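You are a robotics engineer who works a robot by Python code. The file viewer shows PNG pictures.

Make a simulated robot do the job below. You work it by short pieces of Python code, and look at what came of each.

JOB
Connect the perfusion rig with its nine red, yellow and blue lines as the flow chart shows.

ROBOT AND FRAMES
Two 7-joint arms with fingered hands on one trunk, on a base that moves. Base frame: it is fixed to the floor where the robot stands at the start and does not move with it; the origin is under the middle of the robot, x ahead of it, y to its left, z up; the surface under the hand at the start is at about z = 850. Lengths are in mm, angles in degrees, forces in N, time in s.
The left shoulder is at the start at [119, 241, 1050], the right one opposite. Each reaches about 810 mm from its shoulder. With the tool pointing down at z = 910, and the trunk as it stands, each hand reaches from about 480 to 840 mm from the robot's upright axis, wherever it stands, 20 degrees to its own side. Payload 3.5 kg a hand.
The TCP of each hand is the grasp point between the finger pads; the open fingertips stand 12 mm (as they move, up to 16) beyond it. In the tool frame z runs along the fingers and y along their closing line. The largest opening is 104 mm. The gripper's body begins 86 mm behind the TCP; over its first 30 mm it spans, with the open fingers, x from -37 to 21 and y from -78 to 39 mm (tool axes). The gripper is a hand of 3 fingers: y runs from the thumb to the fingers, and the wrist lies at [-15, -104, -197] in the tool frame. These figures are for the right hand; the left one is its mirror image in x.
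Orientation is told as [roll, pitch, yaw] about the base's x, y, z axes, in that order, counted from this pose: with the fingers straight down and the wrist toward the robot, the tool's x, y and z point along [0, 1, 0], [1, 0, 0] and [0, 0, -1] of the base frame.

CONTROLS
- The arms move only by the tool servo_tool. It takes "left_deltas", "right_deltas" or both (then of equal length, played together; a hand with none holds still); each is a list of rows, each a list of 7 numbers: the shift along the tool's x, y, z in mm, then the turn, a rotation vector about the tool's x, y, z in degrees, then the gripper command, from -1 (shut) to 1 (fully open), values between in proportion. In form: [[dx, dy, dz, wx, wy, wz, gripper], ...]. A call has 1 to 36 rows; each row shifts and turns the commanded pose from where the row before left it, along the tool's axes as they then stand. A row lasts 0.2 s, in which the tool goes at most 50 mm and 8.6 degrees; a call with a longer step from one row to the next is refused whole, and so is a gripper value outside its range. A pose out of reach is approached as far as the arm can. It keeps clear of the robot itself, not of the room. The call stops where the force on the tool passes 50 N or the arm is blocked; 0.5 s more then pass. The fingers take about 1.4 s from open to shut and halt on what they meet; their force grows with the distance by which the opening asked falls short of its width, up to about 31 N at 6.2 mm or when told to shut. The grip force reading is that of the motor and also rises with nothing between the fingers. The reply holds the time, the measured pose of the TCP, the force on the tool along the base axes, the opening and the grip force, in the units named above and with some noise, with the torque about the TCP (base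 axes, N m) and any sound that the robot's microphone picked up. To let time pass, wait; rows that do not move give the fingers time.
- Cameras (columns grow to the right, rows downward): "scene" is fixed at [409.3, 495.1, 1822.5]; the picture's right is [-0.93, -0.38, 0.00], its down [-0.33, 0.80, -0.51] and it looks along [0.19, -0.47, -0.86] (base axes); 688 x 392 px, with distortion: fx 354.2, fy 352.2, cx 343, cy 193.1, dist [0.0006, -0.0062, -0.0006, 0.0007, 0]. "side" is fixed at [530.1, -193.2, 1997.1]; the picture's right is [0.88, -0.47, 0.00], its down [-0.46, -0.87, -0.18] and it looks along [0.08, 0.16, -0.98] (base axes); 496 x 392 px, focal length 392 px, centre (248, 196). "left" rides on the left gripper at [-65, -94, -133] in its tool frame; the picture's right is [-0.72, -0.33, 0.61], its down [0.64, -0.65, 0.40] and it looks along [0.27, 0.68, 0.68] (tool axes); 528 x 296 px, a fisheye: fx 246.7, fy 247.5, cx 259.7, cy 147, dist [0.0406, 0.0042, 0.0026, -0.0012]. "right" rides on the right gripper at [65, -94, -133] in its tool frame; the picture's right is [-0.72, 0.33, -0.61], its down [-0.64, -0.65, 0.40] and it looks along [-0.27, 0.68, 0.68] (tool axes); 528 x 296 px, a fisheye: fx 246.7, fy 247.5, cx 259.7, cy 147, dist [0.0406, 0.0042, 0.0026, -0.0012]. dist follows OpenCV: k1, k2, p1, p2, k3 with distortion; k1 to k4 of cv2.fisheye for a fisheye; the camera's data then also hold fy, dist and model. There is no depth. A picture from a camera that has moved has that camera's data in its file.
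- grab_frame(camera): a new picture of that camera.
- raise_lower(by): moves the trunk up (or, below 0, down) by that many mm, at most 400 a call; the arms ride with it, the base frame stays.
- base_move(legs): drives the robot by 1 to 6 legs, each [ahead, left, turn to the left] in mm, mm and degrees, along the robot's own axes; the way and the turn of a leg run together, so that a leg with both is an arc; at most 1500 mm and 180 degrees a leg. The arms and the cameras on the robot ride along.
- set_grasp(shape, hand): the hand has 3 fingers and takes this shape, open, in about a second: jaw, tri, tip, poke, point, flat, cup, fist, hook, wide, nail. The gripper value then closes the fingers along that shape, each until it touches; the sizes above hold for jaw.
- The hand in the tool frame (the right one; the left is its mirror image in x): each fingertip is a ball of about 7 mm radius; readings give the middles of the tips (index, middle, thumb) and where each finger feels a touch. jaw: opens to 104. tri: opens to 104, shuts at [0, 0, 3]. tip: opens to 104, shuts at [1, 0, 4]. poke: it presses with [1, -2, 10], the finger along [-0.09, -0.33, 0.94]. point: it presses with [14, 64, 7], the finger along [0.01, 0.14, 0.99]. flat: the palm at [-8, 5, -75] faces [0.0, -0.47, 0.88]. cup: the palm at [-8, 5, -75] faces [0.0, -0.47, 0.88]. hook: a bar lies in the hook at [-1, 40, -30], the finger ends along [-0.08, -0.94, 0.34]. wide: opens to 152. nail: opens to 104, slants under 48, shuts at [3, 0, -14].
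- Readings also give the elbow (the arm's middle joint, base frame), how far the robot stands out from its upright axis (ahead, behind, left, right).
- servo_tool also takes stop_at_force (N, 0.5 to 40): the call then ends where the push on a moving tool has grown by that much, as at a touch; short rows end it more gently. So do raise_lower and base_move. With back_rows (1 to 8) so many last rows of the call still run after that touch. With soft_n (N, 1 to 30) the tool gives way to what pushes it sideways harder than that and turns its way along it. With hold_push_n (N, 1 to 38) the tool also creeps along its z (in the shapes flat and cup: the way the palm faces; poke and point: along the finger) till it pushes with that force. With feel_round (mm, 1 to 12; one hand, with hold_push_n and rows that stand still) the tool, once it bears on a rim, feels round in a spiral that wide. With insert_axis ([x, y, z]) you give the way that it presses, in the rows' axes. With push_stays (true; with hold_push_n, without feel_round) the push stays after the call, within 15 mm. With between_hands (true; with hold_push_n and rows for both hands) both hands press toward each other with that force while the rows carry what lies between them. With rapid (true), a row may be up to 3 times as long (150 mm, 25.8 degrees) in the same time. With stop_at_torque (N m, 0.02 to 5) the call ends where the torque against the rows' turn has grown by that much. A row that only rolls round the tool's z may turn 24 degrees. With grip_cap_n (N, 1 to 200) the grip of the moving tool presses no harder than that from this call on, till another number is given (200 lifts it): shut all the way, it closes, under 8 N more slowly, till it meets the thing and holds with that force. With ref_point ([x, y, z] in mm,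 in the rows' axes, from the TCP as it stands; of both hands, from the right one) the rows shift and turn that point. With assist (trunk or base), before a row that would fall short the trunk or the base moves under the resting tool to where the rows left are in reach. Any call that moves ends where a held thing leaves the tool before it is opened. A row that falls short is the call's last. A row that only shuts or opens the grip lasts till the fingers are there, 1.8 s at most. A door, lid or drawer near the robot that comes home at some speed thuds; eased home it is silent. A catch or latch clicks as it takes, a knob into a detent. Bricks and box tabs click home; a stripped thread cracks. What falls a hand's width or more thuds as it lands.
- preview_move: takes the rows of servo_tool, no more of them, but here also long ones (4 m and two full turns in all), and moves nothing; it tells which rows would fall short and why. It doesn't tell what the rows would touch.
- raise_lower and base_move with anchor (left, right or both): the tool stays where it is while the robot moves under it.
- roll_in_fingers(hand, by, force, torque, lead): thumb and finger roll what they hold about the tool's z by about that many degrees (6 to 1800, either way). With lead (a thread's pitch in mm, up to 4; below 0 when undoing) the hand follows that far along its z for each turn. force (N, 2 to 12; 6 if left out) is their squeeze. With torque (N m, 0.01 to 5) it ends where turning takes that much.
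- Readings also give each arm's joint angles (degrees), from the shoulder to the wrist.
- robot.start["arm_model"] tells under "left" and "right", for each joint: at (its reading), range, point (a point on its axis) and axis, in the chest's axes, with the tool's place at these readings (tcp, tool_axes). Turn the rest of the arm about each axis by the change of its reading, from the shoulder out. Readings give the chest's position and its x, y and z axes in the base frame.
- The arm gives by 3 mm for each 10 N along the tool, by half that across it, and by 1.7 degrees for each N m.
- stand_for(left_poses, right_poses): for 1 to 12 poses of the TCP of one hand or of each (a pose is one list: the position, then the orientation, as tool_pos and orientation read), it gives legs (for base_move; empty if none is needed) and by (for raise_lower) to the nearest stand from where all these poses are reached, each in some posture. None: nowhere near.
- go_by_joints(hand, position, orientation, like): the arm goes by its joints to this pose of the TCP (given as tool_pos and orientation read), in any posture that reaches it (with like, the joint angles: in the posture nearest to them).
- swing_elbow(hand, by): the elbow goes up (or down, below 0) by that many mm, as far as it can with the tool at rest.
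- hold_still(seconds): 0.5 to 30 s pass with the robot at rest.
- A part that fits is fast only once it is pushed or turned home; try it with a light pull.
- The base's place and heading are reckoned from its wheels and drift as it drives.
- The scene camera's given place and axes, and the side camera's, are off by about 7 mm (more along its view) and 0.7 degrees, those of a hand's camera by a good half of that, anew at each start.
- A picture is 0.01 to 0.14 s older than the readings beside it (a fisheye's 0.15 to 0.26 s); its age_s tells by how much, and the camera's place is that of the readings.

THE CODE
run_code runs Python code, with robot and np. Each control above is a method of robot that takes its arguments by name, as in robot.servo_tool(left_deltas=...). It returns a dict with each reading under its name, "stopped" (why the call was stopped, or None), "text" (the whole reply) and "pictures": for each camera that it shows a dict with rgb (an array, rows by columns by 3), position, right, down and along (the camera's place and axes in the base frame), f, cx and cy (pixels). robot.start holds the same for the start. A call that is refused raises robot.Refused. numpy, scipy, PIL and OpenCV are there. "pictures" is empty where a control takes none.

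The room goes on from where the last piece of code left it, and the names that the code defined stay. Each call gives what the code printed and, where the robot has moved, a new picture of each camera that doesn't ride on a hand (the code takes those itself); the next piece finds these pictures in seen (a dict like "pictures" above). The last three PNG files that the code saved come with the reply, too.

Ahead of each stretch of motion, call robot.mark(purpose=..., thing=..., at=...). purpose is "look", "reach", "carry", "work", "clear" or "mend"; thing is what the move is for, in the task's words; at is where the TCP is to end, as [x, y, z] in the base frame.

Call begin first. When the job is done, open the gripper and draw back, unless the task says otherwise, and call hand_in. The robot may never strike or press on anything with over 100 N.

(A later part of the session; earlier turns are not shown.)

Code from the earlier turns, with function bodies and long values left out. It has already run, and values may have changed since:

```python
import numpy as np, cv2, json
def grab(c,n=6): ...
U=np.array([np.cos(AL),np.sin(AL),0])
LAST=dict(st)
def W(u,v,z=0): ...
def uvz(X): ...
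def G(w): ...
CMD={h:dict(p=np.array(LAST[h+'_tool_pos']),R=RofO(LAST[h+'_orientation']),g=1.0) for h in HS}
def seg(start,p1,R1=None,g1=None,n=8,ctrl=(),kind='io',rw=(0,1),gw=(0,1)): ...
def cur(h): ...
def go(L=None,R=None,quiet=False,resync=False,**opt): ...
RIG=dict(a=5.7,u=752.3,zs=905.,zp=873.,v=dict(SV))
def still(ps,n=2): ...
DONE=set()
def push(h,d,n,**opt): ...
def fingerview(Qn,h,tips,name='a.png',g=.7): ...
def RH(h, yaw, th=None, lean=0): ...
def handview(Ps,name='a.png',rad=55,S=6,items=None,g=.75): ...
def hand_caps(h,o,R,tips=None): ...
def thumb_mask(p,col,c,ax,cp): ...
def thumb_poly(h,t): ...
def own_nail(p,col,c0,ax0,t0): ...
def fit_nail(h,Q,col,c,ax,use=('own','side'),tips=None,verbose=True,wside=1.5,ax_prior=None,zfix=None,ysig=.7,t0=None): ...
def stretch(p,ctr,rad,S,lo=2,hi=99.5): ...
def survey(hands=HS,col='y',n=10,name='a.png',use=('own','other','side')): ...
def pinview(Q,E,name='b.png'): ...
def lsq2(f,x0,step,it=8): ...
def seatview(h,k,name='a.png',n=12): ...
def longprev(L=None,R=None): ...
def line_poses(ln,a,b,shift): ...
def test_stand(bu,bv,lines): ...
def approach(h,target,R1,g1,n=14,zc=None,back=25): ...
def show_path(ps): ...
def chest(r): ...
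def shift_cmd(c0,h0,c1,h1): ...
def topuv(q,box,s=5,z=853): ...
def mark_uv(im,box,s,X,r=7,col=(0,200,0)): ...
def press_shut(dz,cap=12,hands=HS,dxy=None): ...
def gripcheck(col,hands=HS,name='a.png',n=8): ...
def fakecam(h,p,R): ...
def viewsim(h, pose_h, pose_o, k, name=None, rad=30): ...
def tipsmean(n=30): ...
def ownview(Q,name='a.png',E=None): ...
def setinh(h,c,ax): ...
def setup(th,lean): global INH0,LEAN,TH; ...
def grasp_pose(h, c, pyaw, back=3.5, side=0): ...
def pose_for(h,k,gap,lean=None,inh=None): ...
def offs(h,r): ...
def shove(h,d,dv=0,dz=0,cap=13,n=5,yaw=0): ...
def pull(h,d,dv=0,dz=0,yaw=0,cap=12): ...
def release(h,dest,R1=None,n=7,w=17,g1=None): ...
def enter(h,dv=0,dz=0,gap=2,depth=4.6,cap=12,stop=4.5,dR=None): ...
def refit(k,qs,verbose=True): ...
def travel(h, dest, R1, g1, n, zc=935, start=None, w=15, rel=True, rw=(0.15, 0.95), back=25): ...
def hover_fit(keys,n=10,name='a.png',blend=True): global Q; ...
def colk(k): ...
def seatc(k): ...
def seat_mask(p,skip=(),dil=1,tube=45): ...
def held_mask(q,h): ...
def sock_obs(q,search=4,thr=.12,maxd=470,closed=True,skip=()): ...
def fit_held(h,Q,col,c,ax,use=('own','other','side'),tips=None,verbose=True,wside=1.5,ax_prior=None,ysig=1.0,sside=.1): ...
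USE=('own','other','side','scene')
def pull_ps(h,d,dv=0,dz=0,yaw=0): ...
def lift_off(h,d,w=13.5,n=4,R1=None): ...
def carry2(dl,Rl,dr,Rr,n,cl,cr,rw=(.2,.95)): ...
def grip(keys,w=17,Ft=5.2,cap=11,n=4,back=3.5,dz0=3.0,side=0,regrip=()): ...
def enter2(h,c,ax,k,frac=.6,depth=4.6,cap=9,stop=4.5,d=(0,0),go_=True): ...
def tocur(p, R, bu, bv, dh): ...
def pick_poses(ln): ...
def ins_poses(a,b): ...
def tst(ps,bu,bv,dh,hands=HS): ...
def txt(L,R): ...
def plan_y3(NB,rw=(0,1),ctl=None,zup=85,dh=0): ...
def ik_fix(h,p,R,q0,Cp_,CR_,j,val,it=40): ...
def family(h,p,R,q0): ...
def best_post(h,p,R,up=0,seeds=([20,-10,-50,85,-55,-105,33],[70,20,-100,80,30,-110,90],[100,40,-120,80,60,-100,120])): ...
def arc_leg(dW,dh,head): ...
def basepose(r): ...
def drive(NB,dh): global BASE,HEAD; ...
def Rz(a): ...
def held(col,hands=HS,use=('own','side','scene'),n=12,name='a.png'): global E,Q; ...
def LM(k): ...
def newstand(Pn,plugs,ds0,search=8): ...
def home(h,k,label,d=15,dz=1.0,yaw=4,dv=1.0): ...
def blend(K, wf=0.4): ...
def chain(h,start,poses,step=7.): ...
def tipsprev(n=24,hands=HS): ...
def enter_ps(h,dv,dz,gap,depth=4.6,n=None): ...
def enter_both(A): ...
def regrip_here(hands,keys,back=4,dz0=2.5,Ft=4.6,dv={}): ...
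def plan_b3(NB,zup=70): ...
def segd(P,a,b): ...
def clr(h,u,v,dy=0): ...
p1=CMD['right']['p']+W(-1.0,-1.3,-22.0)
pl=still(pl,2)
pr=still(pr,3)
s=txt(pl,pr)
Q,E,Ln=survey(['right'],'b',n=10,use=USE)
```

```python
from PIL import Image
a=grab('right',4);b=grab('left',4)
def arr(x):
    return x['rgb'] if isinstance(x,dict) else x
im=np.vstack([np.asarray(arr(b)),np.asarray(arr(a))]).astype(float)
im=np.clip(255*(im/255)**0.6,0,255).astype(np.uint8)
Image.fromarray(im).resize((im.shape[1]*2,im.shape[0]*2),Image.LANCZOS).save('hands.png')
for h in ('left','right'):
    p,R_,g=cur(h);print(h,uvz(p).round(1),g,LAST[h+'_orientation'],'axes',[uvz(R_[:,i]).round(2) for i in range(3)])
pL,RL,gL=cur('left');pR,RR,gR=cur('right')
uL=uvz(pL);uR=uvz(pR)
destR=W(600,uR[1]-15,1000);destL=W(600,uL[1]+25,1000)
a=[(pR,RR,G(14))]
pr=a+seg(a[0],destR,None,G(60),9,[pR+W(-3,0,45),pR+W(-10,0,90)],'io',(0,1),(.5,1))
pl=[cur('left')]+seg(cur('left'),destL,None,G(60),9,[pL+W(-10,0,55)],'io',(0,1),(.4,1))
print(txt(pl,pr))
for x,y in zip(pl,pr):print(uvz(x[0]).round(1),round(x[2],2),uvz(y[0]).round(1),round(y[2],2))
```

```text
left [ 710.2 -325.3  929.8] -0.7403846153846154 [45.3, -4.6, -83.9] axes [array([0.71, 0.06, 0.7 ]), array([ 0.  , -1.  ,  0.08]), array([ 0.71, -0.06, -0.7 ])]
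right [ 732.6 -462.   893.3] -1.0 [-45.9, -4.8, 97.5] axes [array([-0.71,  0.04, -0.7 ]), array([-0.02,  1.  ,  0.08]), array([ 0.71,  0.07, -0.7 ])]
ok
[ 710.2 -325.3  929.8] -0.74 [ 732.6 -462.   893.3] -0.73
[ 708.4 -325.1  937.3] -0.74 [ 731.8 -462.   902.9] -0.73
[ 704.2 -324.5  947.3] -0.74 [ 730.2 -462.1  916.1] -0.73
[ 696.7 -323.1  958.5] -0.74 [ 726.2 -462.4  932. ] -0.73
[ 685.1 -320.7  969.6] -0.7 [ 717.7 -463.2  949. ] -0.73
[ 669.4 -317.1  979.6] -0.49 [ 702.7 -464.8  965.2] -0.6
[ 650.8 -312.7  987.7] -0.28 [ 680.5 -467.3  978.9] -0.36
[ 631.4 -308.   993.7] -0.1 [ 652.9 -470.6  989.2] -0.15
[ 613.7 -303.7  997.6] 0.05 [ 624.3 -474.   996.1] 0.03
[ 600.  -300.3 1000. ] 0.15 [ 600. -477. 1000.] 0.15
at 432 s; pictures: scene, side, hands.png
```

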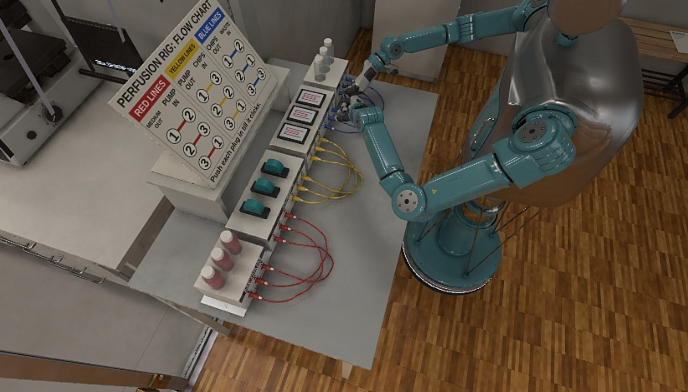

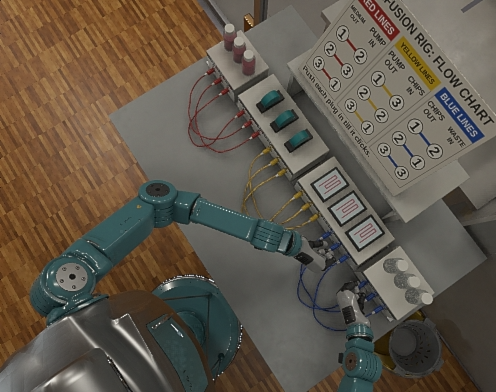

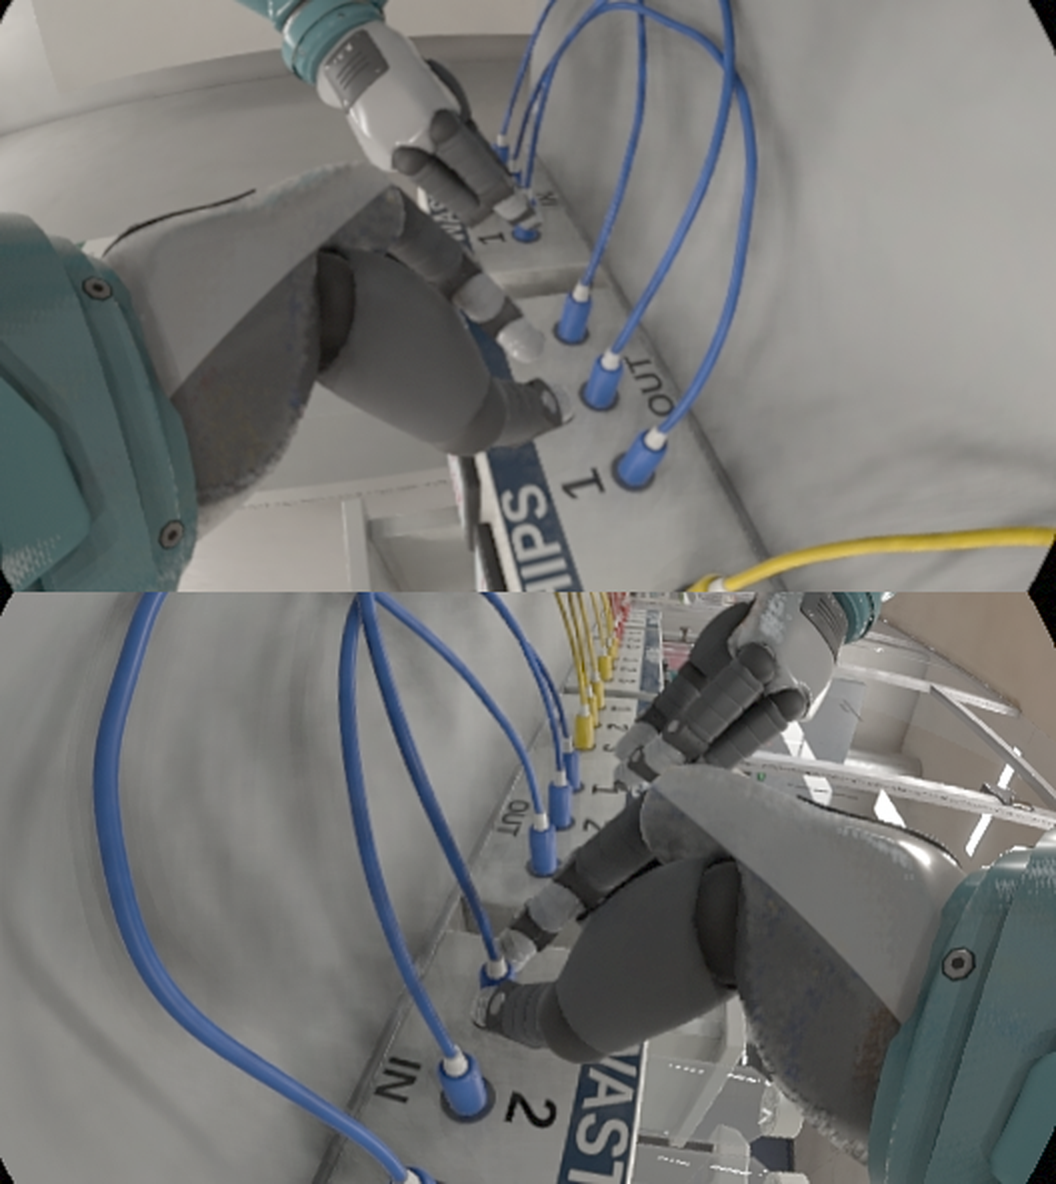

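```python
robot.mark(purpose='clear',thing='blue line, both hands clear of the rig',at=[float(x) for x in destR])
r=go(pl,pr,stop_at_force=None) if False else go(pl,pr)
print(r.get('heard'))
```

```text
t 435.5 stopped: None
  left [[626.9, -236.6, 999.6], [45.3, -4.6, -83.9], [0.3, -0.7, -0.3], 58.3, 0.2]
  right [[643.0, -413.6, 1000.9], [-46.0, -4.8, 97.6], [0.3, 0.4, -1.1], 56.6, 0.1]
  extra {"left joints allow a turn about the tool's z of": [240.0, -70.0], "right joints allow a turn about the tool's z of": [80.0, -230.0]}
None
at 436 s; pictures: scene, side
```

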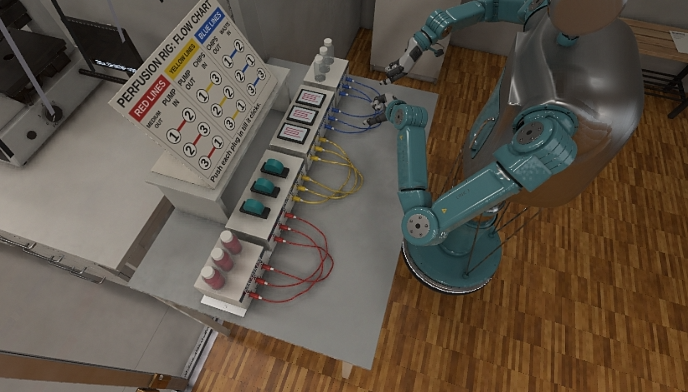

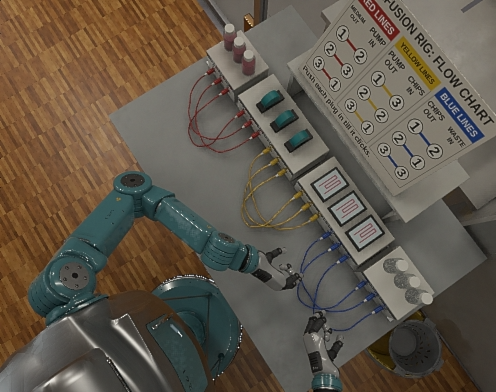

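```python
S=grab('side',16);C=grab('scene',16)
def toimg(x):
    if isinstance(x,Image.Image): return np.asarray(x)
    return np.asarray(x)
t1=toimg(topuv(S,(520,800,-600,340),1.7,891.6));t2=toimg(topuv(C,(520,800,-600,340),1.7,891.6))
print(t1.shape,t2.shape)
im=(np.vstack if t1.shape[1]>t1.shape[0] else np.hstack)([t1[...,:3],t2[...,:3]]).astype(float)
Image.fromarray(np.clip(255*(im/255)**0.7,0,255).astype(np.uint8)).save('final_top.png')
a=grab('right',6);b=grab('left',6)
im=np.vstack([np.asarray(arr(b)),np.asarray(arr(a))]).astype(float)
im=np.clip(255*(im/255)**0.7,0,255).astype(np.uint8)
Image.fromarray(im).resize((im.shape[1]*2,im.shape[0]*2),Image.LANCZOS).save('hands.png')
c=np.asarray(arr(C)).astype(float)[0:330,90:420]
c=np.clip(255*(c/255)**0.75,0,255).astype(np.uint8)
Image.fromarray(c).resize((1320,1320),Image.LANCZOS).save('scene_big.png')
```

```text
(476, 1598, 3) (476, 1598, 3)
at 436 s; pictures: final_top.png, hands.png, scene_big.png
```

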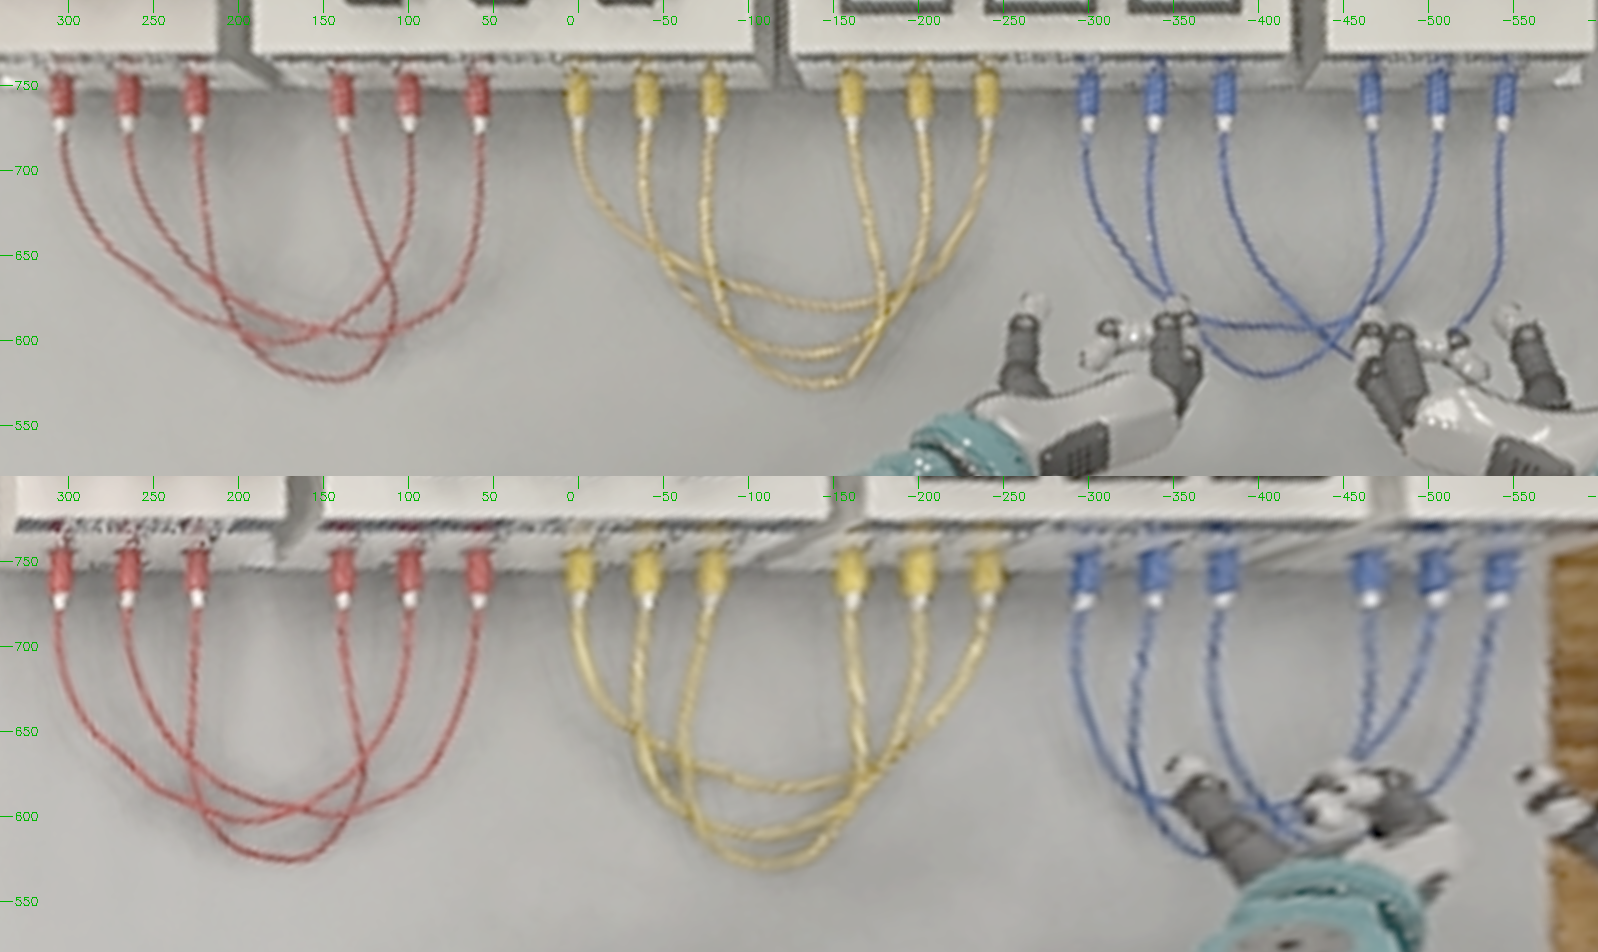

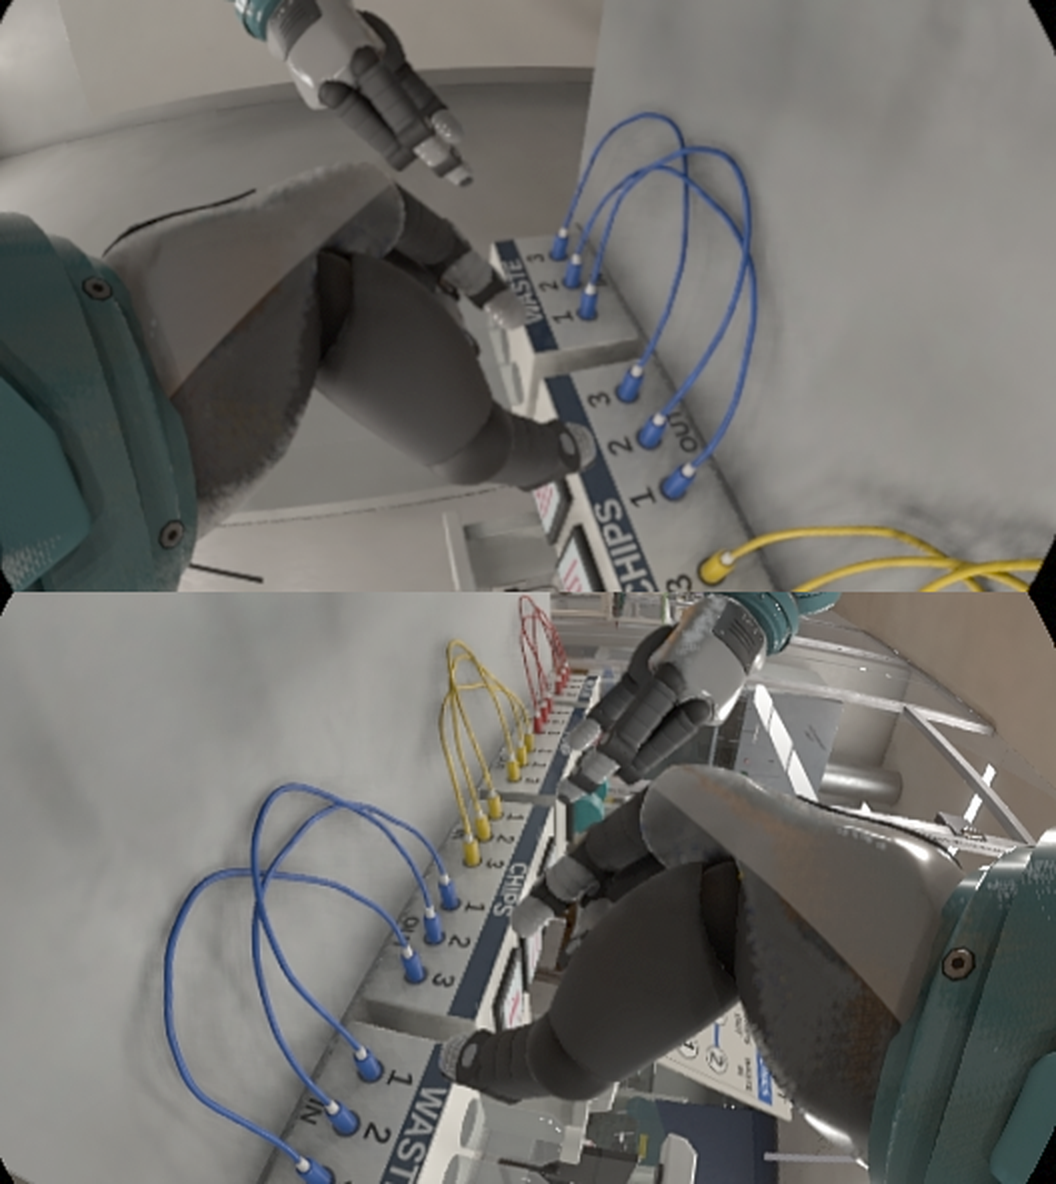

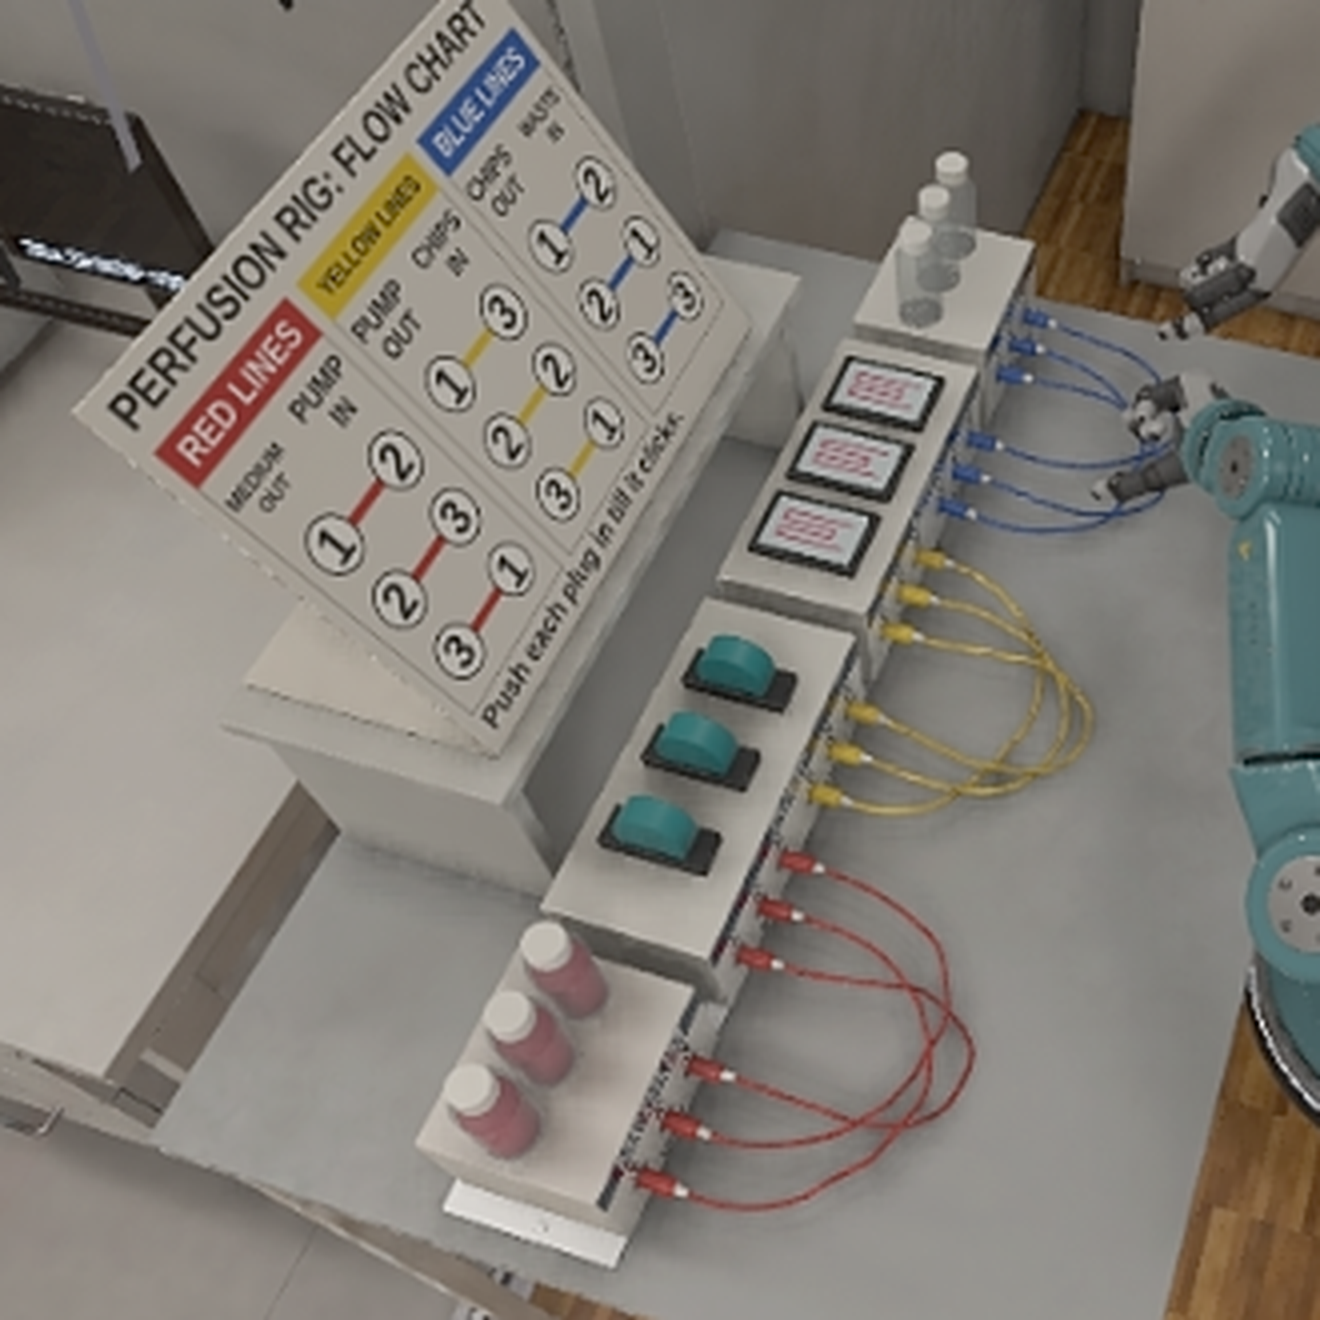

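Request:
hand_in()

```text
Handed in.
```

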